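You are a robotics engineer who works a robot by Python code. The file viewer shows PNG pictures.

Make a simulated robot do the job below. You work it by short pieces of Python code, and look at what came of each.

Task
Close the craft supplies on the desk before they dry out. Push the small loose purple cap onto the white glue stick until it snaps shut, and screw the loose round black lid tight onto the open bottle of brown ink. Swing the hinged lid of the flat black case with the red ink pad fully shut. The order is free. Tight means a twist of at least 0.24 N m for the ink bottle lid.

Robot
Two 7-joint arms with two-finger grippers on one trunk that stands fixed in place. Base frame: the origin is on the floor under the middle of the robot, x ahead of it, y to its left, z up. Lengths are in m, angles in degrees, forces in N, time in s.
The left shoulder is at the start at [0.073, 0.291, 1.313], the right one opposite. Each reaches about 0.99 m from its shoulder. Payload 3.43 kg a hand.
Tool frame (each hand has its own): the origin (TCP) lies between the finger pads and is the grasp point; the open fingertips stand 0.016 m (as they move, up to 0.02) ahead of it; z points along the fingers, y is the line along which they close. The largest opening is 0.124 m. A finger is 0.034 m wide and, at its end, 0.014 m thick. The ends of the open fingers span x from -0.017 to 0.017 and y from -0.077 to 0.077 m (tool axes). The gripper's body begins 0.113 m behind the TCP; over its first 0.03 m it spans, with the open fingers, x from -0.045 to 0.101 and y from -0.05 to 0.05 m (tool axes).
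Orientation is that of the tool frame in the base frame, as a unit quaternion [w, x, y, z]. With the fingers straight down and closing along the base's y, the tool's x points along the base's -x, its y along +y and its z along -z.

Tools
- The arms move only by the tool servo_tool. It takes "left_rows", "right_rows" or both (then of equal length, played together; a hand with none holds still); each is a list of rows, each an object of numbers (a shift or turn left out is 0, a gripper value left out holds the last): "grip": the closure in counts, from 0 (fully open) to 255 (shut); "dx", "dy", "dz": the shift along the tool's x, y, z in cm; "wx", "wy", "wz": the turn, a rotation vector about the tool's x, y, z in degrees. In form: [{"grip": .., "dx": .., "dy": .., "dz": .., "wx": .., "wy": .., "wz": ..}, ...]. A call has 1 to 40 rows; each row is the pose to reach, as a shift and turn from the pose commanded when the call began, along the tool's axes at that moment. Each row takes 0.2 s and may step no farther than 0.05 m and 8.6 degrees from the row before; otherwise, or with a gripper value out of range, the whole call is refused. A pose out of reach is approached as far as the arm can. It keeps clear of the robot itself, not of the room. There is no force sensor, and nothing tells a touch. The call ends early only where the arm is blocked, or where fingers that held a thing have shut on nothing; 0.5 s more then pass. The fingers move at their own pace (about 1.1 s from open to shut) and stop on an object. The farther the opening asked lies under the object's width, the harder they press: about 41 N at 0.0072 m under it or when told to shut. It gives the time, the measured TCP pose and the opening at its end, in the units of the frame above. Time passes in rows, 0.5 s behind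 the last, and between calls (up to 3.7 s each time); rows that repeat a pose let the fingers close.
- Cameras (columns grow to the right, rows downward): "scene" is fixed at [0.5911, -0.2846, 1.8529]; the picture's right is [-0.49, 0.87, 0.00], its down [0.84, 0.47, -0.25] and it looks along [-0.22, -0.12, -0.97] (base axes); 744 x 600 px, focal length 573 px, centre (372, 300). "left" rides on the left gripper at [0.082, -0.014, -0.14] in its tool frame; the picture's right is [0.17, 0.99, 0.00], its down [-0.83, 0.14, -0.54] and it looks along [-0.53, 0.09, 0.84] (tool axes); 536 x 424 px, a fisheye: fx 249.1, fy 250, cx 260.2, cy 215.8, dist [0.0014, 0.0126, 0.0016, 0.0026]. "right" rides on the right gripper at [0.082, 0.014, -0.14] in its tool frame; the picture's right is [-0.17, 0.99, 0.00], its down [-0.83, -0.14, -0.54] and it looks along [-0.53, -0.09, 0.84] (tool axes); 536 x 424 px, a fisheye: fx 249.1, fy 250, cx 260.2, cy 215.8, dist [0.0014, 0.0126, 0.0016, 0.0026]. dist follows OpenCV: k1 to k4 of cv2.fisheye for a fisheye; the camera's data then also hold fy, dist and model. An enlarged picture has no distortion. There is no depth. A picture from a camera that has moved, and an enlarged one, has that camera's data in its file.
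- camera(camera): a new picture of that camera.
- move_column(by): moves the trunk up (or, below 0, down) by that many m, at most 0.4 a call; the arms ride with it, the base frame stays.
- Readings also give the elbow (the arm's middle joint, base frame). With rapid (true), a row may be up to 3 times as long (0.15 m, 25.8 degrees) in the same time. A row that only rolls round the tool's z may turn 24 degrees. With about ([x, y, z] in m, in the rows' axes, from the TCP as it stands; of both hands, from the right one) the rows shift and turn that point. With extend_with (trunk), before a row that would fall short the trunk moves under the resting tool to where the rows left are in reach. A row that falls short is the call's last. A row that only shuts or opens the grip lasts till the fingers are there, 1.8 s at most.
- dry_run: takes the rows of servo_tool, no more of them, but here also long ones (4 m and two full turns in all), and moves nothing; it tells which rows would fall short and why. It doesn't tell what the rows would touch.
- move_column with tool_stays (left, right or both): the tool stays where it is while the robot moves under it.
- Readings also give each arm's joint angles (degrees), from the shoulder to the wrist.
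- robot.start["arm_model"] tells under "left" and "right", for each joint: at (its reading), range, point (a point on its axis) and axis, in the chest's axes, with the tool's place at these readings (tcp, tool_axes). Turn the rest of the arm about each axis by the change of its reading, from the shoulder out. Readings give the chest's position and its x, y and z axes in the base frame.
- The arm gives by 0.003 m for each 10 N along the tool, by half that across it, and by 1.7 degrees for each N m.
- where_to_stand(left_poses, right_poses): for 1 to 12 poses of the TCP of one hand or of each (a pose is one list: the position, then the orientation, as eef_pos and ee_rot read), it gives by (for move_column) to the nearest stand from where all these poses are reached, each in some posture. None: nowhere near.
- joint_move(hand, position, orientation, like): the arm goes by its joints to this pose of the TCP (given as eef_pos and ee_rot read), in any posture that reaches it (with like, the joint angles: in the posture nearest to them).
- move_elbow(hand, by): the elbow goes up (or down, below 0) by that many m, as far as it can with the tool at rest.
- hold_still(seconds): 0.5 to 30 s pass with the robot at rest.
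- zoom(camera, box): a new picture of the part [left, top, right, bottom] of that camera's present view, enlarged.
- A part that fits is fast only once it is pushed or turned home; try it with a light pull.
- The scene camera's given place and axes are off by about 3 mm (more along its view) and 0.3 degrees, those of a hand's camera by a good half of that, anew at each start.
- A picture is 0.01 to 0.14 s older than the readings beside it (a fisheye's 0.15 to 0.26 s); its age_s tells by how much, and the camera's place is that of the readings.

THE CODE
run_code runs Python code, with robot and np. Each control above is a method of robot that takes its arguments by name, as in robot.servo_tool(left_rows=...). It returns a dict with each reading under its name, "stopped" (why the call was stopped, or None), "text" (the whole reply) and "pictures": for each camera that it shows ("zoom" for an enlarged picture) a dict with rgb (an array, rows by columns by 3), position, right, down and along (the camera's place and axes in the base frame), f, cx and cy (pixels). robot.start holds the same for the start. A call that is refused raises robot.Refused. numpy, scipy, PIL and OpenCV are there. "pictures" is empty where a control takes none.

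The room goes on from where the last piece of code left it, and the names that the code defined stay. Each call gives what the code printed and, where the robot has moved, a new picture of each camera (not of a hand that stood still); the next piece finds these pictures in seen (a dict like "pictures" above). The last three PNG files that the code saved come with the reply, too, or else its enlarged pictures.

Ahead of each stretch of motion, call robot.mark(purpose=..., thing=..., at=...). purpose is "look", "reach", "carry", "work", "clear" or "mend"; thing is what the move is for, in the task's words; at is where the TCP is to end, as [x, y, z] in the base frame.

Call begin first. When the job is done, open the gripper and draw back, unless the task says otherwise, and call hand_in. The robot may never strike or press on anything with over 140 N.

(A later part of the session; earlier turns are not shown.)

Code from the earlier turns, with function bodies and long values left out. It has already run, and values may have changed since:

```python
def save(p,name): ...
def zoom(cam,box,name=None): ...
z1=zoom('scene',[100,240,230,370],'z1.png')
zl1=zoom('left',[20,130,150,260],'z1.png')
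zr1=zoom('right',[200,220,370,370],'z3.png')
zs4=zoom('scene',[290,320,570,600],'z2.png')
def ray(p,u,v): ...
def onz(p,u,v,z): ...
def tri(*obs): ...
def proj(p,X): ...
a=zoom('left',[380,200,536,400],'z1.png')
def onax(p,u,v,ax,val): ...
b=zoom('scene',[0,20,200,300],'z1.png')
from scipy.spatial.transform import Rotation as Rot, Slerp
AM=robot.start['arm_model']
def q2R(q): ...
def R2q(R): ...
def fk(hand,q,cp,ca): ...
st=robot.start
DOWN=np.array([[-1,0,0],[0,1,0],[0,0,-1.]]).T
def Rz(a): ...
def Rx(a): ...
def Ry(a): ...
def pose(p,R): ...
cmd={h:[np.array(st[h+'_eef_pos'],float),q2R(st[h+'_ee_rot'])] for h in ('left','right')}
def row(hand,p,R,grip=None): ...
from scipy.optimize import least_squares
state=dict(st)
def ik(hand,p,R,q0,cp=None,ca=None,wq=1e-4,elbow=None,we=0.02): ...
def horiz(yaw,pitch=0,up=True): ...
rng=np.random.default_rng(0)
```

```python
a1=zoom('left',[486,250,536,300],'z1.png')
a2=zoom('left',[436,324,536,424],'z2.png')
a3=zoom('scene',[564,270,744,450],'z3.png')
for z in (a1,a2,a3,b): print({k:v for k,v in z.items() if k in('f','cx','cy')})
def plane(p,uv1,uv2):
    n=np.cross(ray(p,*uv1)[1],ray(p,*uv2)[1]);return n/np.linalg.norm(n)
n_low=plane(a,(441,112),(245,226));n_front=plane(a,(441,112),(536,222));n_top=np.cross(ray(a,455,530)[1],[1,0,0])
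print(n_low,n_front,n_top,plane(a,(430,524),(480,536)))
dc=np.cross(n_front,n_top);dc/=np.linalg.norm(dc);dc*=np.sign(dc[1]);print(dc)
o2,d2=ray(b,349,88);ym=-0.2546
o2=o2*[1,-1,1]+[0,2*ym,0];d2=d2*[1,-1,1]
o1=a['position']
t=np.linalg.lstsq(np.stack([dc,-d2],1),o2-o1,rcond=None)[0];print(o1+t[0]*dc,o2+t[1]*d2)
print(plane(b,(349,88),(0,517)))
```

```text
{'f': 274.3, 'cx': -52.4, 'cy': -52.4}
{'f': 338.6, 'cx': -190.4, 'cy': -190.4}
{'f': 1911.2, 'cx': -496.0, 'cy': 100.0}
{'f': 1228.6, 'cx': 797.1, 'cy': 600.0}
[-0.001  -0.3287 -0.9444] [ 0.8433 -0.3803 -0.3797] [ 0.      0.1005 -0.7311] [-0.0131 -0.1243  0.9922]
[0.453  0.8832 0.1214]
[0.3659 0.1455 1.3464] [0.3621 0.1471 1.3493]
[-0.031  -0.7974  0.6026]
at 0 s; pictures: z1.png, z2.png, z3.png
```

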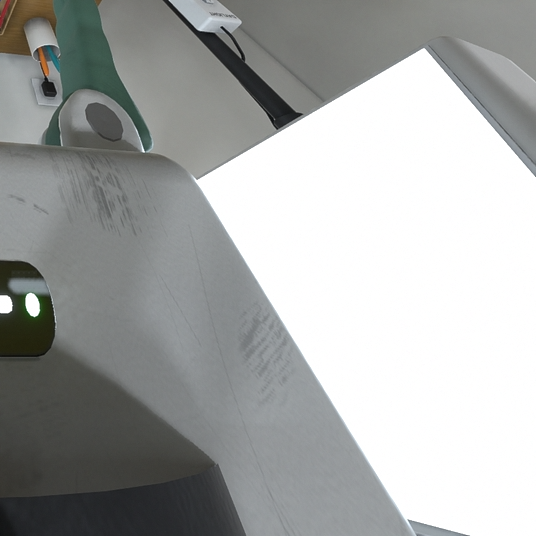

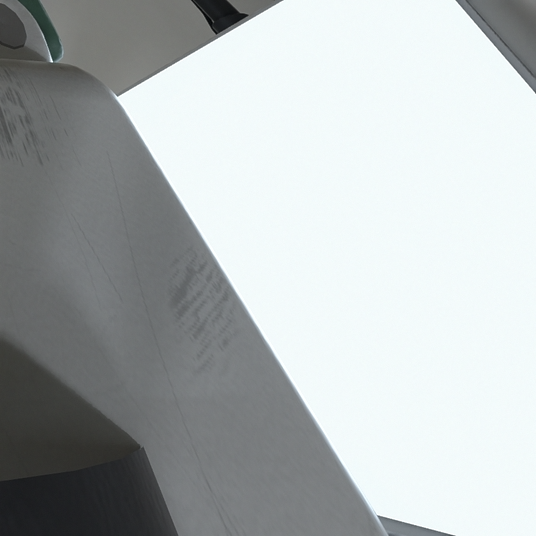

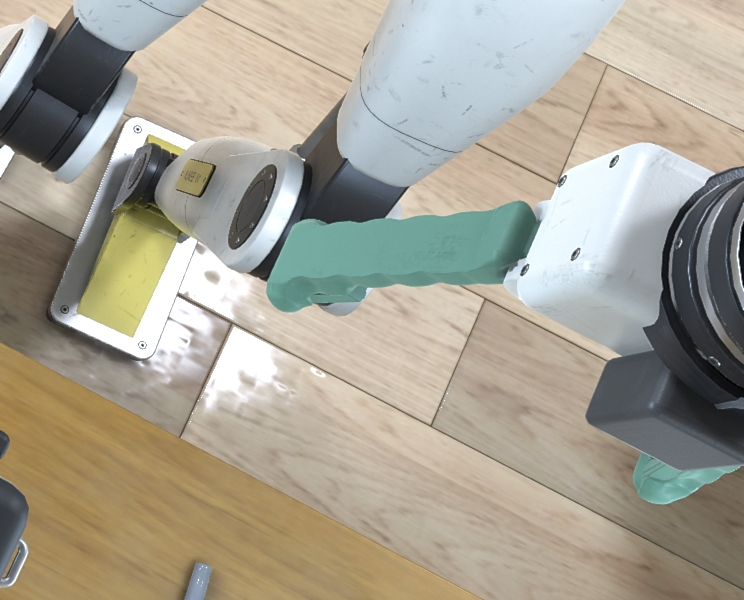

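```python
def box_sd(X,c,Rb,h):
    q=np.abs((X-c)@Rb)-h
    return np.linalg.norm(np.maximum(q,0),axis=-1)+np.minimum(q.max(-1),0)
s2=np.sqrt(.5)
OBS={'Lpanel':(np.array([0.58,0.224,1.296]),np.array([[1,0,0],[0,s2,-s2],[0,s2,s2]]).T,np.array([0.225,0.103,0.024])),
     'Rpanel':(np.array([0.58,2*ym-0.224,1.296]),np.array([[1,0,0],[0,-s2,-s2],[0,-s2,s2]]).T,np.array([0.225,0.103,0.024])),
     'dslr':(np.array([0.55,-0.255,1.40]),np.eye(3),np.array([0.07,0.085,0.18])),
     'desk':(np.array([0.675,-0.255,0.72]),np.eye(3),np.array([0.35,0.75,0.02]))}
def rodr(a,th):
    K=np.array([[0,-a[2],a[1]],[a[2],0,-a[0]],[-a[1],a[0],0]])
    return np.eye(3)+np.sin(th)[:,None,None]*K+(1-np.cos(th))[:,None,None]*(K@K)
def fkb(hand,Q,cp,ca):
    m=AM[hand];P=np.array(m['point']);A=np.array(m['axis']);n=len(Q)
    R=np.tile(np.array(ca).T,(n,1,1));t=np.tile(cp,(n,1));pts=[]
    for i in range(7):
        pts.append(R@P[i]+t)
        Ri=rodr(A[i]/np.linalg.norm(A[i]),np.radians(Q[:,i]-m['at'][i]))
        t=np.einsum('nij,nj->ni',R,P[i]-Ri@P[i])+t;R=R@Ri
    pts.append(R@np.array(m['tcp'])+t)
    return np.stack(pts,1),R@np.array(m['tool_axes']).T
HS=np.array([[0,0.065,0,0.022],[0,-0.065,0,0.022],[0,0.05,-0.06,0.022],[0,-0.05,-0.06,0.022],[0,0,-0.14,0.06],[0.082,0,-0.145,0.03],[-0.05,0,-0.17,0.03],[0,0,-0.2,0.045]])
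def spheres(hand,Q,cp,ca):
    P,T=fkb(hand,Q,cp,ca);C=[];r=[]
    for s in np.linspace(.4,1,6): C.append(P[:,1]*(1-s)+P[:,3]*s);r.append(.06)
    for s in np.linspace(.1,1,10): C.append(P[:,3]*(1-s)+P[:,4]*s);r.append(.05)
    C.append(P[:,5]);r.append(.05)
    for h in HS: C.append(P[:,7]+T@h[:3]);r.append(h[3])
    return np.stack(C,1),np.array(r),P,T
def clear(hand,Q,cp=None,ca=None):
    cp=np.array(state['chest position']) if cp is None else cp; ca=state['chest axes'] if ca is None else ca
    C,r,P,T=spheres(hand,np.atleast_2d(np.array(Q,float)),cp,ca)
    out={k:(box_sd(C,*v)-r).min(1) for k,v in OBS.items()}
    Cc=np.array(ca).T
    out['torso']=(box_sd(C[:,5:],cp+Cc@[0,0,-0.2],Cc,np.array([0.07,0.13,0.26]))-0.05-r[5:]).min(1)
    out['head']=(np.linalg.norm(C-(cp+Cc@[0.0,0,0.25]),axis=-1)-0.11-r).min(1)
    return out
qs=np.array(st['left_joint angles'])
print({k:v.round(3) for k,v in clear('left',qs).items()})
RL=horiz(-45,0,False)
pS=np.array([0.285,-0.155,0.88])
qg,e,P=ik('left',pS,RL,[25,5,-85,90,40,0,0],wq=1e-5);print(qg,e,P)
print({k:v.round(3) for k,v in clear('left',qg).items()})
from scipy.optimize import minimize
rg=np.array(AM['left']['range'])
def path(W,n=16):
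    return np.concatenate([np.linspace(W[i],W[i+1],n) for i in range(len(W)-1)])
def cost(x):
    W=[qs]+list(x.reshape(-1,7))+[qg];Q=path(W);c=clear('left',Q)
    P,T=fkb('left',Q,np.array(state['chest position']),state['chest axes'])
    J=sum(np.sum(np.maximum(m-c[k],0)**2) for k,m in dict(Lpanel=.07,dslr=.05,desk=.04,torso=.02,head=.02).items())*1000
    return J+sum(np.sum((W[i+1]-W[i])**2) for i in range(len(W)-1))*1e-5+np.linalg.norm(np.diff(P[:,7],axis=0),axis=1).sum()*2
res={}
for nv,x0 in ((1,[90,70,-110,140,0,0,-70]),(2,[140,60,-110,138,-40,10,-110,60,60,-100,135,10,0,-50])):
    s=minimize(cost,np.array(x0,float),bounds=[(l+4,h-4) for l,h in rg]*nv,method='L-BFGS-B',options=dict(eps=1e-2,maxiter=150))
    W=[qs]+list(s.x.reshape(-1,7))+[qg];res[nv]=W
    print(nv,s.fun,np.array(W).round(0));print({k:v.min().round(3) for k,v in clear('left',path(W,40)).items()})
    P,T=fkb('left',path(W,4),np.array(state['chest position']),state['chest axes']);print(np.c_[P[:,3],P[:,5],P[:,7]].round(3))
f1=zoom('right',[130,180,210,280],'z1.png');f2=zoom('right',[325,150,405,250],'z2.png')
```

```text
{'Lpanel': array([0.096]), 'Rpanel': array([0.563]), 'dslr': array([0.135]), 'desk': array([0.42]), 'torso': array([0.05]), 'head': array([-0.001])}
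[ 21.8364  13.1827 -87.3598 100.5472  42.4971   4.5014  -0.7672] 3.3713235518286364e-07 [[ 0.0724  0.2163  1.3129]
 [ 0.0724  0.2913  1.3129]
 [ 0.0642  0.3176  1.2008]
 [ 0.0459  0.3478  0.9318]
 [ 0.0553  0.0749  0.8864]
 [ 0.1118  0.0183  0.8801]
 [ 0.1507 -0.0207  0.88  ]
 [ 0.285  -0.155   0.88  ]]
{'Lpanel': array([0.239]), 'Rpanel': array([0.635]), 'dslr': array([0.354]), 'desk': array([0.118]), 'torso': array([0.016]), 'head': array([0.338])}
1 54.34111666246002 [[ 160.    1.  -97.  116.  -63.   36. -149.]
 [  82.   90. -143.    6.  -76.   37.  -72.]
 [  22.   13.  -87.  101.   42.    5.   -1.]]
{'Lpanel': np.float64(-0.067), 'Rpanel': np.float64(0.562), 'dslr': np.float64(0.087), 'desk': np.float64(0.036), 'torso': np.float64(0.016), 'head': np.float64(-0.001)}
[[ 0.354  0.266  1.576  0.354 -0.019  1.427  0.354 -0.019  1.182]
 [ 0.407  0.461  1.406  0.652  0.295  1.294  0.622  0.209  1.067]
 [ 0.282  0.612  1.262  0.459  0.774  1.064  0.401  0.727  0.83 ]
 [ 0.077  0.676  1.279  0.001  0.973  1.275 -0.182  1.006  1.116]
 [ 0.077  0.676  1.279  0.001  0.973  1.275 -0.182  1.006  1.116]
 [ 0.17   0.626  1.146  0.192  0.832  0.871  0.08   0.862  0.656]
 [ 0.151  0.507  1.003  0.156  0.364  0.676  0.148  0.194  0.5  ]
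 [ 0.046  0.348  0.932  0.112  0.018  0.88   0.285 -0.155  0.88 ]]
2 59.698258220966856 [[ 160.    1.  -97.  116.  -63.   36. -149.]
 [  79.   78. -122.   18.  -30.   11. -110.]
 [  35.  105. -130.   91.    3.   -1.  -50.]
 [  22.   13.  -87.  101.   42.    5.   -1.]]
{'Lpanel': np.float64(-0.074), 'Rpanel': np.float64(0.542), 'dslr': np.float64(0.054), 'desk': np.float64(0.054), 'torso': np.float64(0.016), 'head': np.float64(-0.001)}
[[ 0.354  0.266  1.576  0.354 -0.019  1.427  0.354 -0.019  1.182]
 [ 0.418  0.435  1.407  0.644  0.206  1.323  0.66   0.077  1.115]
 [ 0.326  0.577  1.253  0.597  0.642  1.057  0.675  0.613  0.826]
 [ 0.149  0.661  1.233  0.196  0.982  1.104  0.154  1.156  0.937]
 [ 0.149  0.661  1.233  0.196  0.982  1.104  0.154  1.156  0.937]
 [ 0.088  0.674  1.264  0.085  0.945  1.037  0.023  1.089  0.849]
 [ 0.049  0.677  1.318 -0.044  0.869  1.033 -0.136  0.969  0.829]
 [ 0.04   0.67   1.384 -0.144  0.764  1.093 -0.261  0.813  0.884]
 [ 0.04   0.67   1.384 -0.144  0.764  1.093 -0.261  0.813  0.884]
 [ 0.069  0.654  1.18  -0.04   0.571  0.854 -0.064  0.486  0.625]
 [ 0.067  0.535  1.013  0.036  0.275  0.782  0.111  0.082  0.651]
 [ 0.046  0.348  0.932  0.112  0.018  0.88   0.285 -0.155  0.88 ]]
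at 0 s; pictures: z1.png, z2.png
```

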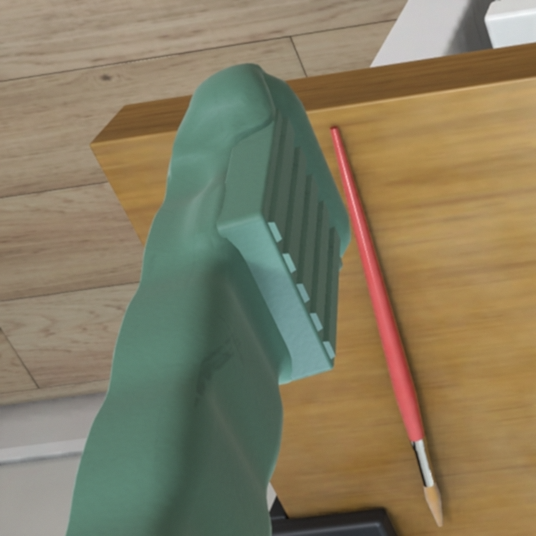

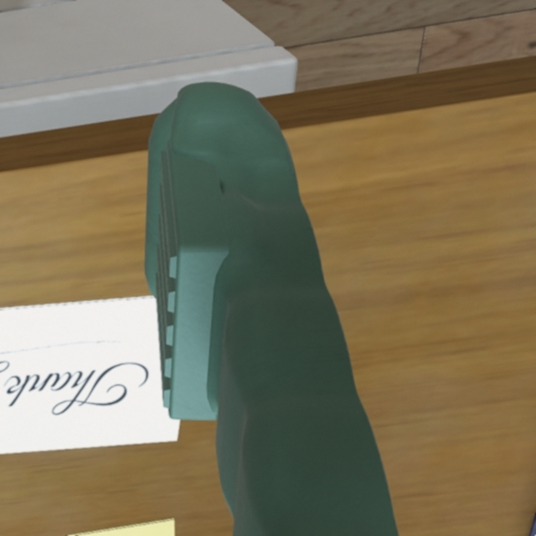

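```python
def toolray(p,u,v,hand='right',pose_=None):
    o,d=ray(p,u,v);p0,R=pose_ if pose_ is not None else (np.array(state[hand+'_eef_pos']),q2R(state[hand+'_ee_rot']))
    return R.T@(o-p0),R.T@d
def sym(p,uv1,uv2):
    o,d1=toolray(p,*uv1);o,d2=toolray(p,*uv2);M=np.array([-1,1,1])
    t=np.linalg.lstsq(np.stack([d1,-d2*M],1),o*M-o,rcond=None)[0];return o+t[0]*d1,o+t[1]*d2
print('pad rear',sym(f1,(262,215),(333,368)),sym(f2,(177,250),(170,418)))
print('pad front',sym(f1,(275,115),(340,245)),sym(f2,(170,150),(157,295)))
print('tip',sym(f1,(280,78),(349,220)),sym(f2,(160,112),(146,270)))
cp0=np.array(state['chest position']);ca0=state['chest axes']
def cost(x):
    W=[qs]+list(x.reshape(-1,7))+[qg];Q=path(W,24);c=clear('left',Q)
    P,T=fkb('left',Q,cp0,ca0)
    J=sum(w*max(m-c[k].min(),0) for k,(m,w) in dict(Lpanel=(.05,100),dslr=(.05,100),desk=(.04,100),torso=(.01,60),head=(-.01,60)).items())
    return J+sum(np.linalg.norm(W[i+1]-W[i]) for i in range(len(W)-1))*2e-3+np.linalg.norm(np.diff(P[:,7],axis=0),axis=1).sum()*1
def cem(cost,mu,sig,lo,hi,it=30,n=80):
    mu=np.array(mu,float);sig=np.ones_like(mu)*sig;best=(cost(mu),mu)
    for i in range(it):
        X=np.clip(mu+sig*rng.normal(size=(n,len(mu))),lo,hi);X[0]=best[1];c=np.array([cost(x) for x in X]);o=np.argsort(c)[:n//6]
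        best=(c[o[0]],X[o[0]].copy());sig=0.7*sig+0.3*np.sqrt(((X[o]-mu)**2).mean(0));mu=X[o].mean(0)
    return best
import time;t0=time.time()
for nv,x0 in ((1,[150,100,-140,138,0,0,-70]),(2,[165,70,-110,138,-40,10,-110,70,70,-135,135,10,0,-50])):
    c,x=cem(cost,x0,25,np.tile(rg[:,0]+4,nv),np.tile(rg[:,1]-4,nv))
    W=[qs]+list(x.reshape(-1,7))+[qg];res[nv]=W
    print(nv,c,np.array(W).round(0));print({k:float(v.min().round(3)) for k,v in clear('left',path(W,60)).items()})
    P,T=fkb('left',path(W,4),cp0,ca0);print(np.c_[P[:,3],P[:,5],P[:,7]].round(3),time.time()-t0)
```

```text
pad rear (array([ 0.0123, -0.0568, -0.02  ]), array([-0.0123, -0.0568, -0.0199])) (array([ 0.012 ,  0.0549, -0.0205]), array([-0.012 ,  0.055 , -0.0205]))
pad front (array([ 0.0117, -0.0653,  0.0085]), array([-0.0117, -0.0643,  0.009 ])) (array([0.0114, 0.063 , 0.0073]), array([-0.0114,  0.0621,  0.0076]))
tip (array([ 0.0131, -0.0672,  0.0178]), array([-0.0131, -0.066 ,  0.0183])) (array([0.0128, 0.0647, 0.017 ]), array([-0.0128,  0.0635,  0.0174]))
1 4.938026472875877 [[ 160.    1.  -97.  116.  -63.   36. -149.]
 [ 163.  139. -108.  139.   72.  -64.  -64.]
 [  22.   13.  -87.  101.   42.    5.   -1.]]
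{'Lpanel': 0.047, 'Rpanel': 0.518, 'dslr': 0.051, 'desk': 0.027, 'torso': 0.016, 'head': -0.001}
[[ 0.354  0.266  1.576  0.354 -0.019  1.427  0.354 -0.019  1.182]
 [ 0.28   0.551  1.509  0.412  0.224  1.525  0.509  0.006  1.469]
 [ 0.085  0.677  1.315  0.313  0.487  1.501  0.454  0.468  1.7  ]
 [-0.106  0.566  1.108  0.101  0.607  1.338  0.105  0.843  1.402]
 [-0.106  0.566  1.108  0.101  0.607  1.338  0.105  0.843  1.402]
 [ 0.056  0.677  1.307  0.353  0.553  1.325  0.535  0.654  1.453]
 [ 0.238  0.589  1.131  0.405  0.328  1.011  0.633  0.239  1.018]
 [ 0.046  0.348  0.932  0.112  0.018  0.88   0.285 -0.155  0.88 ]] 3.4530234336853027
2 2.522287076396032 [[ 160.    1.  -97.  116.  -63.   36. -149.]
 [ 142.   88.  -75.  127.   30.   78.  -56.]
 [  70.  117. -126.  140.   71.   53.  -91.]
 [  22.   13.  -87.  101.   42.    5.   -1.]]
{'Lpanel': 0.052, 'Rpanel': 0.529, 'dslr': 0.132, 'desk': 0.063, 'torso': 0.016, 'head': -0.001}
[[ 0.354  0.266  1.576  0.354 -0.019  1.427  0.354 -0.019  1.182]
 [ 0.349  0.456  1.527  0.4    0.113  1.516  0.304 -0.023  1.336]
 [ 0.262  0.605  1.435  0.392  0.3    1.565  0.267  0.107  1.481]
 [ 0.108  0.675  1.34   0.297  0.483  1.561  0.191  0.268  1.506]
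 [ 0.108  0.675  1.34   0.297  0.483  1.561  0.191  0.268  1.506]
 [ 0.052  0.677  1.311  0.347  0.519  1.37   0.271  0.294  1.429]
 [-0.012  0.667  1.336  0.266  0.549  1.209  0.304  0.34   1.331]
 [-0.048  0.646  1.409  0.11   0.562  1.153  0.282  0.408  1.236]
 [-0.048  0.646  1.409  0.11   0.562  1.153  0.282  0.408  1.236]
 [ 0.099  0.669  1.237  0.184  0.473  0.995  0.342  0.293  1.044]
 [ 0.126  0.555  1.036  0.168  0.269  0.874  0.326  0.084  0.906]
 [ 0.046  0.348  0.932  0.112  0.018  0.88   0.285 -0.155  0.88 ]] 7.634216070175171
at 0 s; pictures: none, as the robot has not moved
```

```python
OBS['Lpole']=(np.array([0.58,0.40,1.3]),np.eye(3),np.array([0.05,0.16,0.18]))
OBS['Lpole2']=(np.array([0.58,0.50,1.0]),np.eye(3),np.array([0.05,0.05,0.3]))
pS=np.array([0.285,-0.163,0.96])
qg,e,P=ik('left',pS,RL,[25,15,-85,100,40,0,0],wq=1e-5);print(qg,e,P[3])
def clear(hand,Q,cp=None,ca=None):
    cp=np.array(state['chest position']) if cp is None else cp; ca=state['chest axes'] if ca is None else ca
    C,r,P,T=spheres(hand,np.atleast_2d(np.array(Q,float)),cp,ca)
    out={k:(box_sd(C,*v)-r).min(1) for k,v in OBS.items()}
    Cc=np.array(ca).T
    out['torso']=(box_sd(C[:,5:],cp+Cc@[0,0,-0.2],Cc,np.array([0.05,0.11,0.26]))-0.05-r[5:]).min(1)
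    out['shoulder']=(np.linalg.norm(C[:,12:]-P[:,1:2],axis=-1)-0.09-r[12:]).min(1)
    out['head']=(np.linalg.norm(C-(cp+Cc@[0.0,0,0.25]),axis=-1)-0.11-r).min(1)
    return out
def segdev(P):
    a_,b_=P[0],P[-1];u=(b_-a_)/(np.linalg.norm(b_-a_)+1e-9);s=np.clip((P-a_)@u,0,np.linalg.norm(b_-a_))
    return np.linalg.norm(P-a_-s[:,None]*u,axis=1).max(), min(a_[2],b_[2])-P[:,2].min()
def cost(x):
    n=24;W=[qs]+list(x.reshape(-1,7))+[qg];Q=path(W,n);c=clear('left',Q)
    P,T=fkb('left',Q,cp0,ca0)
    c['head']=c['head']+np.maximum(0,0.05-0.006*np.arange(len(Q)))
    J=sum(w*max(m-c[k].min(),0) for k,(m,w) in dict(Lpanel=(.055,100),Lpole=(.05,100),Lpole2=(.05,100),dslr=(.06,100),desk=(.05,100),torso=(.03,60),shoulder=(.04,60),head=(.04,60)).items())
    for i in range(len(W)-1):
        dv,sk=segdev(P[i*n:(i+1)*n,7]);J+=50*max(dv-0.12,0)+50*max(sk-0.02,0)
    return J+sum(np.linalg.norm(W[i+1]-W[i]) for i in range(len(W)-1))*4e-3+np.linalg.norm(np.diff(P[:,7],axis=0),axis=1).sum()*1.5
t0=time.time();cands=[]
for nv,x0 in ((1,[150,110,-100,138,50,50,-70]),(2,[142,88,-75,127,30,78,-100,70,117,-126,139,71,53,-60]),(2,[160,70,-110,138,-40,60,-110,90,100,-110,135,40,70,-50])):
    c,x=cem(cost,x0,18,np.tile(rg[:,0]+6,nv),np.tile(rg[:,1]-6,nv),it=70,n=90)
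    W=[qs]+list(x.reshape(-1,7))+[qg];cands.append(W)
    print(nv,c,np.array(W).round(0));print({k:float(v.min().round(3)) for k,v in clear('left',path(W,60)).items()})
    P,T=fkb('left',path(W,4),cp0,ca0);print(np.c_[P[:,3],P[:,5],P[:,7]].round(3),time.time()-t0)
```

```text
[ 21.5351  12.2502 -88.016  113.5329  43.1702  -5.36   -10.5968] 7.071083509132773e-07 [0.0435 0.3416 0.9311]
1 12.14332946560015 [[ 160.    1.  -97.  116.  -63.   36. -149.]
 [ 115.   62. -112.  135.  -16.   22.  -87.]
 [  22.   12.  -88.  114.   43.   -5.  -11.]]
{'Lpanel': -0.039, 'Rpanel': 0.563, 'dslr': 0.132, 'desk': 0.148, 'Lpole': 0.051, 'Lpole2': 0.096, 'torso': 0.012, 'shoulder': 0.181, 'head': -0.001}
[[ 0.354  0.266  1.576  0.354 -0.019  1.427  0.354 -0.019  1.182]
 [ 0.4    0.401  1.485  0.424  0.089  1.362  0.356  0.006  1.141]
 [ 0.375  0.523  1.377  0.435  0.2    1.265  0.344  0.037  1.106]
 [ 0.281  0.616  1.297  0.385  0.301  1.174  0.329  0.08   1.083]
 [ 0.281  0.616  1.297  0.385  0.301  1.174  0.329  0.08   1.083]
 [ 0.316  0.542  1.15   0.341  0.2    1.055  0.307 -0.043  1.05 ]
 [ 0.228  0.448  0.996  0.236  0.097  0.977  0.296 -0.134  1.03 ]
 [ 0.044  0.342  0.931  0.112  0.01   0.96   0.285 -0.163  0.96 ]] 11.645094633102417
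2 5.286565377017487 [[ 160.    1.  -97.  116.  -63.   36. -149.]
 [ 154.   89.  -88.  127.   26.   50. -145.]
 [  82.  111. -137.  136.   73.   64.  -89.]
 [  22.   12.  -88.  114.   43.   -5.  -11.]]
{'Lpanel': 0.055, 'Rpanel': 0.526, 'dslr': 0.124, 'desk': 0.114, 'Lpole': 0.093, 'Lpole2': 0.11, 'torso': 0.012, 'shoulder': 0.043, 'head': -0.001}
[[ 0.354  0.266  1.576  0.354 -0.019  1.427  0.354 -0.019  1.182]
 [ 0.334  0.458  1.543  0.403  0.119  1.517  0.353 -0.032  1.331]
 [ 0.244  0.607  1.455  0.392  0.303  1.566  0.338  0.072  1.506]
 [ 0.103  0.675  1.338  0.303  0.486  1.554  0.255  0.251  1.604]
 [ 0.103  0.675  1.338  0.303  0.486  1.554  0.255  0.251  1.604]
 [ 0.064  0.677  1.303  0.36   0.517  1.36   0.335  0.295  1.46 ]
 [ 0.008  0.672  1.307  0.283  0.542  1.187  0.326  0.341  1.32 ]
 [-0.036  0.659  1.357  0.121  0.553  1.112  0.253  0.383  1.228]
 [-0.036  0.659  1.357  0.121  0.553  1.112  0.253  0.383  1.228]
 [ 0.123  0.662  1.216  0.193  0.441  0.993  0.332  0.256  1.074]
 [ 0.145  0.542  1.028  0.165  0.231  0.915  0.317  0.046  0.966]
 [ 0.044  0.342  0.931  0.112  0.01   0.96   0.285 -0.163  0.96 ]] 27.38115119934082
2 5.110240195185834 [[ 160.    1.  -97.  116.  -63.   36. -149.]
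 [ 146.   81.  -76.  115.    0.   59. -117.]
 [  98.  111. -104.  117.   16.   88. -109.]
 [  22.   12.  -88.  114.   43.   -5.  -11.]]
{'Lpanel': 0.055, 'Rpanel': 0.526, 'dslr': 0.11, 'desk': 0.103, 'Lpole': 0.054, 'Lpole2': 0.071, 'torso': 0.012, 'shoulder': 0.103, 'head': -0.001}
[[ 0.354  0.266  1.576  0.354 -0.019  1.427  0.354 -0.019  1.182]
 [ 0.349  0.441  1.537  0.418  0.108  1.523  0.364 -0.03   1.328]
 [ 0.277  0.585  1.458  0.435  0.295  1.581  0.386  0.073  1.489]
 [ 0.148  0.667  1.365  0.37   0.499  1.587  0.355  0.254  1.587]
 [ 0.148  0.667  1.365  0.37   0.499  1.587  0.355  0.254  1.587]
 [ 0.097  0.677  1.322  0.413  0.559  1.435  0.397  0.314  1.439]
 [ 0.031  0.675  1.312  0.38   0.612  1.286  0.365  0.368  1.301]
 [-0.032  0.662  1.339  0.281  0.654  1.175  0.276  0.411  1.205]
 [-0.032  0.662  1.339  0.281  0.654  1.175  0.276  0.411  1.205]
 [ 0.15   0.661  1.233  0.352  0.472  1.017  0.373  0.234  1.071]
 [ 0.176  0.541  1.037  0.254  0.231  0.906  0.351  0.018  0.976]
 [ 0.044  0.342  0.931  0.112  0.01   0.96   0.285 -0.163  0.96 ]] 41.3017213344574
at 0 s; pictures: none, as the robot has not moved
```

```python
pS=np.array([0.295,-0.11,0.96])
qg,e,P=ik('left',pS,RL,[35,25,-100,110,50,0,0],wq=1e-5);print(qg,e,P[3])
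def cost(x):
    n=24;W=[qs]+list(x.reshape(-1,7))+[qg];Q=path(W,n);c=clear('left',Q)
    P,T=fkb('left',Q,cp0,ca0)
    c['head']=c['head']+np.maximum(0,0.08-0.006*np.arange(len(Q)))
    J=sum(w*max(m-c[k].min(),0) for k,(m,w) in dict(Lpanel=(.065,100),Lpole=(.06,100),Lpole2=(.06,100),dslr=(.08,100),desk=(.07,100),torso=(.03,60),shoulder=(.08,60),head=(.06,60)).items())
    for i in range(len(W)-1):
        dv,sk=segdev(P[i*n:(i+1)*n,7]);J+=50*max(dv-0.12,0)+50*max(sk-0.01,0)
    return J+sum(np.linalg.norm(W[i+1]-W[i]) for i in range(len(W)-1))*4e-3+np.linalg.norm(np.diff(P[:,7],axis=0),axis=1).sum()*1.5
c,x=cem(cost,np.concatenate(cands[2][1:3]),10,np.tile(rg[:,0]+10,2),np.tile(rg[:,1]-10,2),it=100,n=90)
WL=[qs]+list(x.reshape(-1,7))+[qg]
print(c,np.array(WL).round(0));print({k:float(v.min().round(3)) for k,v in clear('left',path(WL,60)).items()})
P,T=fkb('left',path(WL,5),cp0,ca0);print(np.c_[P[:,3],P[:,5],P[:,7]].round(3))
for dz,dx,pt in ((0,0,26),(-0.06,0.02,32)):
  cp=cp0+[dx,0,dz];ca=Ry(pt).T
  q=st['right_joint angles']
  for p,R in [([0.6,-0.79,0.81],Rx(-30)@DOWN),([0.6,-0.79,0.81],Rx(-40)@DOWN),([0.697,-0.45,0.765],DOWN),([0.71,-0.407,0.82],DOWN),([0.659,-0.583,0.757],DOWN),([0.659,-0.583,0.757],Rz(90)@DOWN),([0.659,-0.583,0.757],Rz(170)@DOWN),([0.5,-0.4,0.85],Rz(240)@DOWN),([0.355,-0.233,0.83],Rz(310)@DOWN),([0.355,-0.233,0.80],Rz(310)@DOWN)]:
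    q,e,P=ik('right',np.array(p),R,q,cp,ca,wq=1e-5);print(p,q.round(0),round(e,4),P[3])
```

```text
[ 31.7268  19.9562 -98.6728 118.9521  53.6918  -7.155   -5.1682] 5.494505725321064e-07 [0.1046 0.3928 0.9417]
4.479895301829945 [[ 160.    1.  -97.  116.  -63.   36. -149.]
 [ 144.   79.  -72.  113.    2.   63. -103.]
 [ 102.  112. -101.  115.   -5.   89. -115.]
 [  32.   20.  -99.  119.   54.   -7.   -5.]]
{'Lpanel': 0.065, 'Rpanel': 0.522, 'dslr': 0.111, 'desk': 0.111, 'Lpole': 0.06, 'Lpole2': 0.078, 'torso': 0.023, 'shoulder': 0.112, 'head': -0.001}
[[ 0.354  0.266  1.576  0.354 -0.019  1.427  0.354 -0.019  1.182]
 [ 0.359  0.396  1.55   0.402  0.065  1.504  0.351 -0.042  1.29 ]
 [ 0.326  0.514  1.5    0.433  0.189  1.565  0.365  0.002  1.422]
 [ 0.257  0.607  1.436  0.426  0.34   1.598  0.368  0.112  1.533]
 [ 0.158  0.663  1.37   0.368  0.493  1.603  0.335  0.251  1.595]
 [ 0.158  0.663  1.37   0.368  0.493  1.603  0.335  0.251  1.595]
 [ 0.118  0.674  1.334  0.41   0.545  1.493  0.386  0.301  1.483]
 [ 0.067  0.677  1.314  0.408  0.594  1.376  0.389  0.35   1.37 ]
 [ 0.012  0.673  1.314  0.364  0.637  1.268  0.35   0.393  1.272]
 [-0.041  0.66   1.335  0.282  0.67   1.184  0.28   0.426  1.203]
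 [-0.041  0.66   1.335  0.282  0.67   1.184  0.28   0.426  1.203]
 [ 0.102  0.676  1.288  0.357  0.543  1.078  0.362  0.299  1.098]
 [ 0.19   0.63   1.169  0.333  0.379  0.97   0.376  0.143  1.017]
 [ 0.188  0.53   1.032  0.235  0.21   0.921  0.348 -0.     0.977]
 [ 0.105  0.393  0.942  0.122  0.063  0.96   0.295 -0.11   0.96 ]]
[0.6, -0.79, 0.81] [ 89.  42. -65.  18. -54. -37.  53.] 0.0 [ 0.3506 -0.5255  1.1843]
[0.6, -0.79, 0.81] [ 85.  44. -70.  31. -53. -46.  62.] 0.0 [ 0.334  -0.5361  1.1701]
[0.697, -0.45, 0.765] [ 90.  19. -22.   6. -54. -55.  42.] 0.0 [ 0.4152 -0.4032  1.1756]
[0.71, -0.407, 0.82] [ 91.  18. -23.  16. -70. -59.  61.] 0.0 [ 0.4193 -0.3985  1.1823]
[0.659, -0.583, 0.757] [ 84.  28.  -3.   8. -40. -63.  14.] 0.0 [ 0.3787 -0.4704  1.1615]
[0.659, -0.583, 0.757] [ 84.  28.  -2.   9. -40. -64. -76.] 0.0 [ 0.3766 -0.4709  1.1578]
[0.659, -0.583, 0.757] [  83.   28.   -2.    9.  -40.  -64. -156.] 0.0 [ 0.3761 -0.4709  1.1569]
[0.5, -0.4, 0.85] [  94.   19.  -28.    2.  -84.  -58. -172.] 0.1436 [ 0.4246 -0.3995  1.1981]
[0.355, -0.233, 0.83] [  93.   39.  -97.  127.  -84.  -27. -132.] 0.0 [ 0.3663 -0.507   1.1868]
[0.355, -0.233, 0.8] [  90.   39.  -98.  123.  -81.  -30. -137.] 0.0 [ 0.3586 -0.5064  1.1695]
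[0.6, -0.79, 0.81] [104.  53. -85.  41. -68. -29.  76.] 0.0 [ 0.3375 -0.5774  1.1718]
[0.6, -0.79, 0.81] [102.  52. -88.  47. -67. -39.  83.] 0.0 [ 0.3369 -0.5755  1.1635]
[0.697, -0.45, 0.765] [103.  29. -73.  32. -79. -15.  89.] 0.0 [ 0.4266 -0.4495  1.1443]
[0.71, -0.407, 0.82] [109.  28. -79.  39. -84. -11. 100.] 0.0 [ 0.4386 -0.4427  1.178 ]
[0.659, -0.583, 0.757] [105.  36. -89.  23. -74.   2.  78.] 0.0 [ 0.409  -0.4883  1.1559]
[0.659, -0.583, 0.757] [ 112.   38. -115.   36.  -64.   20.    4.] 0.0 [ 0.4055 -0.5038  1.1805]
[0.659, -0.583, 0.757] [ 120.   37. -140.   46.  -47.   31.  -58.] 0.0 [ 0.4095 -0.5061  1.2137]
[0.5, -0.4, 0.85] [ 147.   48. -143.  113.  -52.    3.  -92.] 0.0 [ 0.3497 -0.5628  1.342 ]
[0.355, -0.233, 0.83] [ 137.   25. -136.  139.  -52.  -18. -119.] 0.0 [ 0.4416 -0.4363  1.3229]
[0.355, -0.233, 0.8] [ 133.   25. -138.  135.  -50.  -21. -122.] 0.0 [ 0.4474 -0.4335  1.2948]
at 0 s; pictures: none, as the robot has not moved
```

```python
hi=rg[:,1]-10;hi[5]=72
x0=np.concatenate(WL[1:3]);x0[12]=72
c,x=cem(cost,x0,8,np.tile(rg[:,0]+10,2),np.tile(hi,2),it=80,n=90)
WL=[qs]+list(x.reshape(-1,7))+[qg]
cl={k:float(v.min().round(3)) for k,v in clear('left',path(WL,60)).items()}
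print(c,np.array(WL).round(0),cl)
def upd(r,show=True):
    state.update({k:v for k,v in r.items() if k not in('pictures',)})
    if show: print(r['text'])
    return r
def jm(hand,q):
    P,T=fk(hand,q,np.array(state['chest position']),state['chest axes'])
    T=Rot.from_matrix(T).as_matrix()
    r=upd(robot.joint_move(hand=hand,position=[float(v) for v in P[-1]],orientation=R2q(T),like=[float(v) for v in q]))
    cmd[hand]=[P[-1],T];return r
if cl['Lpanel']>0.055 and cl['Lpole']>0.05:
    robot.mark(purpose='reach',thing='open bottle of brown ink',at=[float(v) for v in pS])
    jm('left',WL[1])
```

```text
4.51011933899921 [[ 160.    1.  -97.  116.  -63.   36. -149.]
 [ 142.   80.  -72.  113.    5.   67.  -88.]
 [ 104.  126. -105.  126.   -8.   71. -106.]
 [  32.   20.  -99.  119.   54.   -7.   -5.]] {'Lpanel': 0.065, 'Rpanel': 0.522, 'dslr': 0.113, 'desk': 0.11, 'Lpole': 0.062, 'Lpole2': 0.098, 'torso': 0.023, 'shoulder': 0.091, 'head': -0.001}
clock: 7.6
left_eef_pos: [0.324, 0.2596, 1.5816]
left_ee_rot: [-0.311, -0.203, 0.701, -0.609]
left_width: 0.124
left_joint angles: [29.1, 128.2, 0.6, 107.5, 83.5, 55.5, -59.2]
left_elbow: [0.0947, 0.592, 1.5502]
right_eef_pos: [0.2128, -0.7117, 1.0156]
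right_ee_rot: [0.001, 0.0, 1.0, 0.0]
right_width: 0.1237
right_joint angles: [62.6, 122.5, -64.7, 113.6, -58.8, 14.6, 91.5]
right_elbow: [-0.0244, -0.6313, 1.4668]
trunk travel left (down, up): [-0.468, 0.123]
chest position: [0.0545, 0.0003, 1.3215]
chest axes: [[0.8983, 0.0, -0.4394], [0.0, 1.0, 0.0], [0.4394, 0.0, 0.8983]]
at 8 s; pictures: scene, left
```

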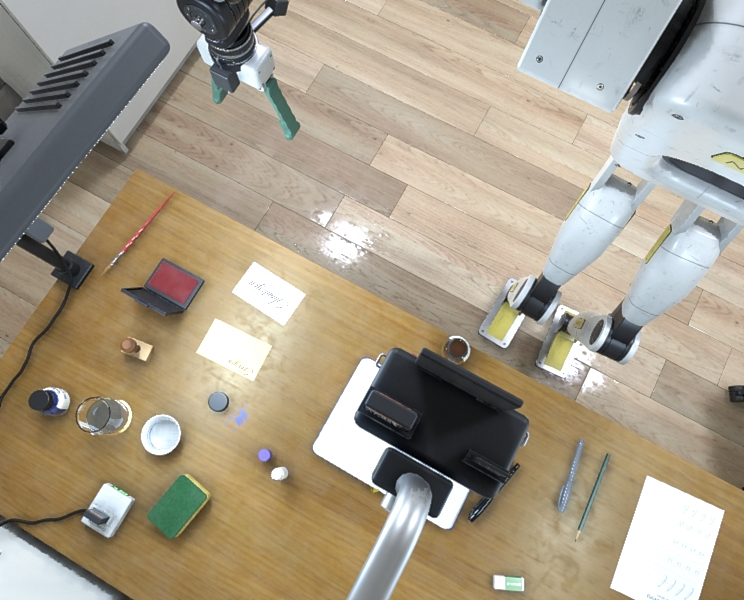

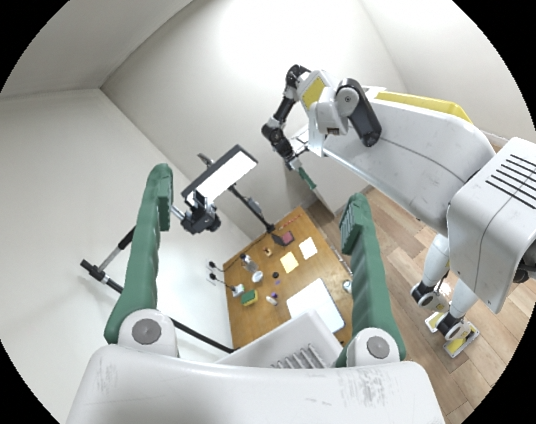

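```python
q1=np.array(state['left_joint angles'])
print({k:float(v.min().round(3)) for k,v in clear('left',path([qs,q1],60)).items()})
P,T=fkb('left',path([qs,q1],9),cp0,ca0);print(np.c_[P[:,3],P[:,5],P[:,7]].round(3),segdev(P[:,7]))
L1=seen['left'];print({k:v for k,v in L1.items() if k!='rgb'})
g1=zoom('left',[160,120,290,250],'z1.png')
g2=zoom('left',[250,50,420,220],'z2.png')
g3=zoom('left',[200,230,370,400],'z3.png')
```

```text
{'Lpanel': 0.003, 'Rpanel': 0.476, 'dslr': 0.084, 'desk': 0.42, 'Lpole': -0.04, 'Lpole2': 0.052, 'torso': 0.067, 'shoulder': 0.192, 'head': -0.001}
[[ 0.354  0.266  1.576  0.354 -0.019  1.427  0.354 -0.019  1.182]
 [ 0.407  0.372  1.488  0.408  0.035  1.457  0.319 -0.09   1.267]
 [ 0.405  0.474  1.387  0.474  0.14   1.466  0.365 -0.067  1.392]
 [ 0.348  0.562  1.303  0.517  0.283  1.445  0.446  0.051  1.479]
 [ 0.254  0.629  1.264  0.507  0.432  1.419  0.488  0.208  1.517]
 [ 0.153  0.668  1.283  0.451  0.55   1.422  0.468  0.335  1.539]
 [ 0.079  0.675  1.354  0.386  0.604  1.471  0.413  0.381  1.57 ]
 [ 0.056  0.65   1.455  0.355  0.583  1.544  0.362  0.343  1.593]
 [ 0.092  0.594  1.553  0.37   0.499  1.598  0.323  0.259  1.582]] (np.float64(0.16873783854311736), np.float64(0.0))
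{'position': array([0.3018, 0.4007, 1.6575]), 'right': array([-0.7744,  0.1898, -0.6035]), 'down': array([ 0.6102,  0.4758, -0.6334]), 'along': array([ 0.1669, -0.8588, -0.4843]), 'f': 249.1, 'cx': 260.2, 'cy': 215.8, 'fy': 250.0, 'dist': array([0.0014, 0.0126, 0.0016, 0.0026]), 'model': 'fisheye', 'age_s': 0.21}
at 8 s; pictures: z1.png, z2.png, z3.png
```

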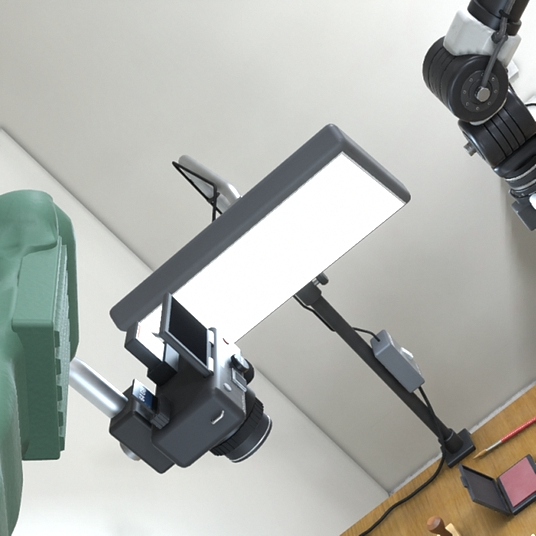

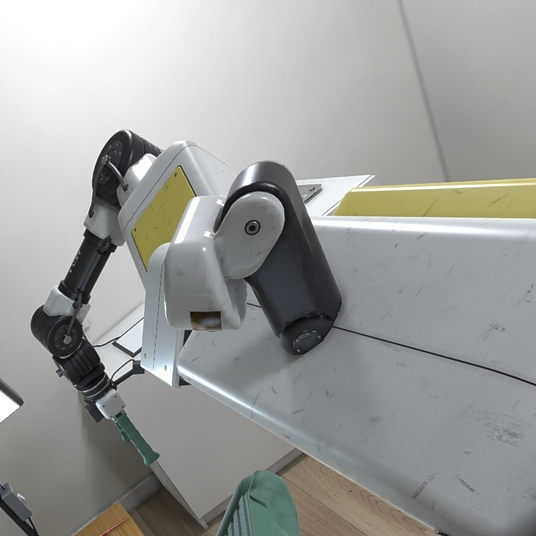

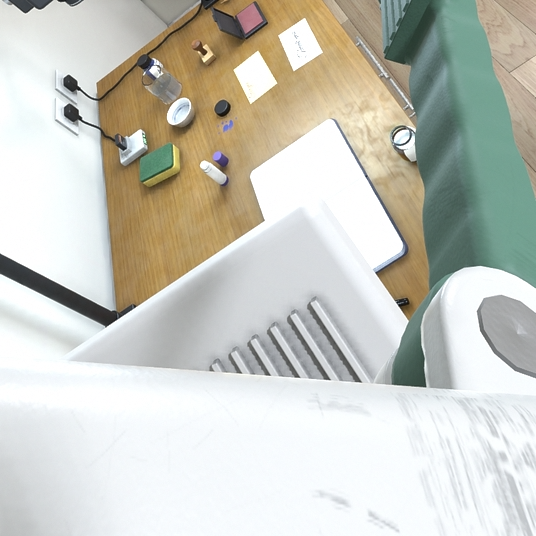

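```python
print('Rpanel top front emissive',tri((g1,341,152),(b,349,88)))
print('Rpanel top front back corner',tri((g1,332,124),(b,310,7)))
X=tri((g1,341,152),(b,349,88))[0]
print('lower front',onax(g1,407,202,0,X[0]),'top far',onax(g1,127,333,1,X[1]))
print('R boom',onax(g1,180,158,0,0.58),onax(g1,230,195,0,0.58),onax(g1,305,292,0,0.58))
o2,d2=ray(g3,303,207)
t=np.linalg.lstsq(np.stack([dc,-d2],1),o2-o1,rcond=None)[0];print('Lpanel corner',o1+t[0]*dc,o2+t[1]*d2)
for z in (1.36,1.38,1.40): print(z,onz(g3,303,207,z),onz(g3,68,355,z),onz(g3,322,203,z-0.025))
print('dslr screen corner',tri((g1,168,293),(zs4,357,62)),tri((g1,162,335),(zs4,570,178)))
print('dslr lug',tri((g1,217,417),(zs4,578,256)))
print('lens',onax(g1,255,440,1,-0.255),onax(g1,270,420,1,-0.255),onax(g1,235,462,1,-0.255))
print('right arm px',proj(g2,fk('right',state['right_joint angles'],cp0,ca0)[0]), g2['f'])
```

```text
Rpanel top front emissive (array([ 0.3745, -0.6341,  1.3807]), [0.0018, 0.0018])
Rpanel top front back corner (array([ 0.3624, -0.6516,  1.4068]), [0.0007, 0.0007])
lower front [ 0.3745 -1.0937  1.124 ] top far [ 0.6988 -0.6341  1.3845]
R boom [ 0.58   -0.987   1.4333] [ 0.58   -1.0712  1.3282] [ 0.58   -0.9674  1.1631]
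Lpanel corner [0.3875 0.1876 1.3522] [0.393  0.1842 1.3563]
1.36 [0.3919 0.1869 1.36  ] [0.5786 0.1812 1.36  ] [0.387 0.174 1.335]
1.38 [0.3858 0.2013 1.38  ] [0.56   0.1959 1.38  ] [0.3817 0.1881 1.355 ]
1.4 [0.3797 0.2156 1.4   ] [0.5414 0.2107 1.4   ] [0.3764 0.2021 1.375 ]
dslr screen corner (array([ 0.5192, -0.2862,  1.479 ]), [0.0001, 0.0001]) (array([ 0.5202, -0.2134,  1.4787]), [0.0011, 0.0011])
dslr lug (array([ 0.5299, -0.1879,  1.4154]), [0.0001, 0.0001])
lens [ 0.5493 -0.255   1.3514] [ 0.5282 -0.255   1.3568] [ 0.5749 -0.255   1.3474]
right arm px [[258.6319 339.8184]
 [226.9321 328.3641]
 [198.6819 268.6213]
 [133.1394 175.4492]
 [ 56.7038 329.3503]
 [ 76.5441 358.8058]
 [ 91.5915 379.6547]
 [138.7026 444.7711]] 565.9
at 8 s; pictures: none, as the robot has not moved
```

```python
OBS['Lpanel']=(np.array([0.58,0.285,1.282]),OBS['Lpanel'][1],np.array([0.2,0.135,0.026]))
OBS['Rpanel']=(np.array([0.57,-0.725,1.32]),OBS['Rpanel'][1],np.array([0.22,0.125,0.028]))
OBS['dslr']=(np.array([0.57,-0.25,1.44]),np.eye(3),np.array([0.06,0.07,0.10]))
OBS['Rpole']=(np.array([0.58,-0.99,1.1]),np.eye(3),np.array([0.04,0.04,0.36]))
from scipy.interpolate import CubicSpline, PchipInterpolator
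def traj(hand,wps,vmax=0.04,wmax=7.5,n=None,start=None,nmin=3):
    """smooth rows through waypoints (p,R), eased in and out"""
    W=[tuple(start or cmd[hand])]+[(np.array(p,float),R) for p,R in wps]
    ps=np.array([w[0] for w in W]);Rs=Rot.from_matrix([w[1] for w in W])
    dl=np.maximum(np.linalg.norm(np.diff(ps,axis=0),axis=1)/vmax,np.degrees((Rs[:-1].inv()*Rs[1:]).magnitude())/wmax)+1e-6
    s=np.r_[0,np.cumsum(dl)]
    Q=Rs.as_quat()
    for i in range(1,len(Q)):
        if Q[i]@Q[i-1]<0: Q[i]*=-1
    fp=PchipInterpolator(s,ps);fq=PchipInterpolator(s,Q)
    u=np.linspace(0,s[-1],600);pp=fp(u);rr=Rot.from_quat(fq(u))
    L=np.r_[0,np.cumsum(np.maximum(np.linalg.norm(np.diff(pp,axis=0),axis=1)/vmax,np.degrees((rr[:-1].inv()*rr[1:]).magnitude())/wmax)+1e-9)]
    if n is None: n=max(nmin,int(np.ceil(L[-1]+2)))
    w=np.minimum(1,np.minimum(np.arange(1,n+1),np.arange(n,0,-1))/3.);f=np.cumsum(w)/w.sum()
    uu=np.interp(f*L[-1],L,u)
    return [(fp(x),Rot.from_quat(fq(x)).as_matrix()) for x in uu]
def rows(hand,T,grip=None):
    g=grip if isinstance(grip,(list,np.ndarray)) else [grip]*len(T)
    return [row(hand,p,R,gi) for (p,R),gi in zip(T,g)]
def sim(hand,T,q=None,show=4,cp=None,ca=None):
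    q=np.array(state[hand+'_joint angles']) if q is None else q;Q=[]
    for i,(p,R) in enumerate(T):
        q,e,P=ik(hand,p,R,q,cp,ca,wq=3e-5);Q.append(q)
        if show and (i%show==0 or i==len(T)-1): print(i,p.round(3),q.round(0),round(e,4),P[3].round(3))
    print({k:float(v.min().round(3)) for k,v in clear(hand,np.array(Q),cp,ca).items()});return Q
def go(left=None,right=None,lg=None,rg_=None,dry=False,show=True,**kw):
    a={}
    if left is not None: a['left_rows']=rows('left',left,lg)
    if right is not None: a['right_rows']=rows('right',right,rg_)
    if dry:
        r=robot.dry_run(**a);print(r['text']);return r
    r=upd(robot.servo_tool(**a,**kw),show)
    for h,T in (('left',left),('right',right)):
        if T is not None:
            if r['stopped']: cmd[h]=[np.array(r[h+'_eef_pos']),q2R(r[h+'_ee_rot'])]
            else: cmd[h]=[np.array(T[-1][0]),T[-1][1]]
            print(h,'err mm',((np.array(r[h+'_eef_pos'])-T[-1][0])*1000).round(1),'deg',np.degrees(Rot.from_matrix(q2R(r[h+'_ee_rot'])@T[-1][1].T).as_rotvec()).round(2))
    if r['stopped']: print('STOPPED',r['stopped'])
    return r
print(cmd['left'])
TL=traj('left',[([0.265,0.37,1.42],horiz(-85,0,False)@Rz(-30)),([0.255,0.37,1.2],horiz(-72,0,False)@Rz(-15)),([0.28,0.2,1.04],horiz(-58,0,False)),(pS,RL)],vmax=0.045)
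print(len(TL));Q=sim('left',TL,show=2);go(left=TL,dry=True);
```

```text
[array([0.3235, 0.2598, 1.5815]), array([[-0.7238, -0.6633, -0.1901],
       [ 0.0962,  0.1759, -0.9797],
       [ 0.6832, -0.7274, -0.0635]])]
34
0 [0.322 0.263 1.581] [ 29. 128.   0. 107.  84.  56. -61.] 0.0 [0.091 0.595 1.55 ]
2 [0.315 0.28  1.579] [ 32. 125.  -1. 107.  84.  59. -71.] 0.0 [0.082 0.606 1.537]
4 [0.307 0.298 1.573] [ 35. 123.  -3. 107.  84.  62. -84.] 0.0 [0.071 0.616 1.522]
6 [0.3   0.315 1.562] [ 40. 121.  -8. 107.  84.  64. -98.] 0.0 [0.057 0.623 1.509]
8 [0.292 0.331 1.546] [  46.  120.  -15.  109.   84.   66. -114.] 0.0 [0.039 0.628 1.498]
10 [0.284 0.347 1.523] [  53.  121.  -26.  112.   84.   68. -133.] 0.0 [0.015 0.629 1.491]
12 [0.276 0.361 1.488] [  59.  124.  -41.  116.   84.   69. -155.] 0.0 [-0.014  0.622  1.492]
14 [0.266 0.37  1.428] [  68.  123.  -57.  119.   84.   73. -172.] 0.0323 [-0.041  0.628  1.465]
16 [0.259 0.37  1.341] [ 100.  116.  -87.  115.   84.   88. -172.] 0.093 [-0.059  0.652  1.353]
18 [0.256 0.37  1.253] [ 170.  131. -132.  115.   84.  115. -151.] 0.108 [-0.05   0.596  1.109]
20 [0.257 0.361 1.166] [ 165.  135. -143.  109.   84.  115. -172.] 0.1369 [-0.078  0.576  1.101]
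22 [0.267 0.302 1.101] [ 169.  142. -147.  109.   84.  115. -172.] 0.2154 [-0.082  0.54   1.061]
24 [0.277 0.228 1.054] [ 169.  147. -147.  111.   84.  115. -172.] 0.2992 [-0.093  0.516  1.045]
26 [0.284 0.147 1.017] [ 168.  147. -147.  114.   84.  115. -172.] 0.3825 [-0.098  0.516  1.048]
28 [0.289 0.064 0.987] [ 167.  147. -147.  116.   84.  115. -172.] 0.4661 [-0.105  0.516  1.053]
30 [ 0.293 -0.022  0.967] [ 165.  147. -147.  118.   84.  115. -172.] 0.5478 [-0.113  0.516  1.059]
32 [ 0.295 -0.095  0.96 ] [ 163.  147. -147.  121.   84.  115. -172.] 0.6128 [-0.121  0.516  1.065]
33 [ 0.295 -0.11   0.96 ] [ 163.  147. -147.  121.   84.  115. -172.] 0.6254 [-0.123  0.516  1.066]
{'Lpanel': 0.095, 'Rpanel': 0.88, 'dslr': 0.443, 'desk': 0.288, 'Lpole': 0.125, 'Lpole2': 0.215, 'Rpole': 1.205, 'torso': 0.216, 'shoulder': 0.045, 'head': 0.166}
left hand would fall short: row 15, 16, 17, 18, 19, 20, 21, 22, 23, 24, 25, 26, 27, 28, 29, 30, 31, 32, 33, 34 (row 15: joint 5, 7 at its end (1 is at the shoulder); short by 0.03 m and 6.0 degrees; another posture of the arm reaches the last pose; with extend_with the robot looks for a place from which the rows are in reach)
at 8 s; pictures: scene
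```

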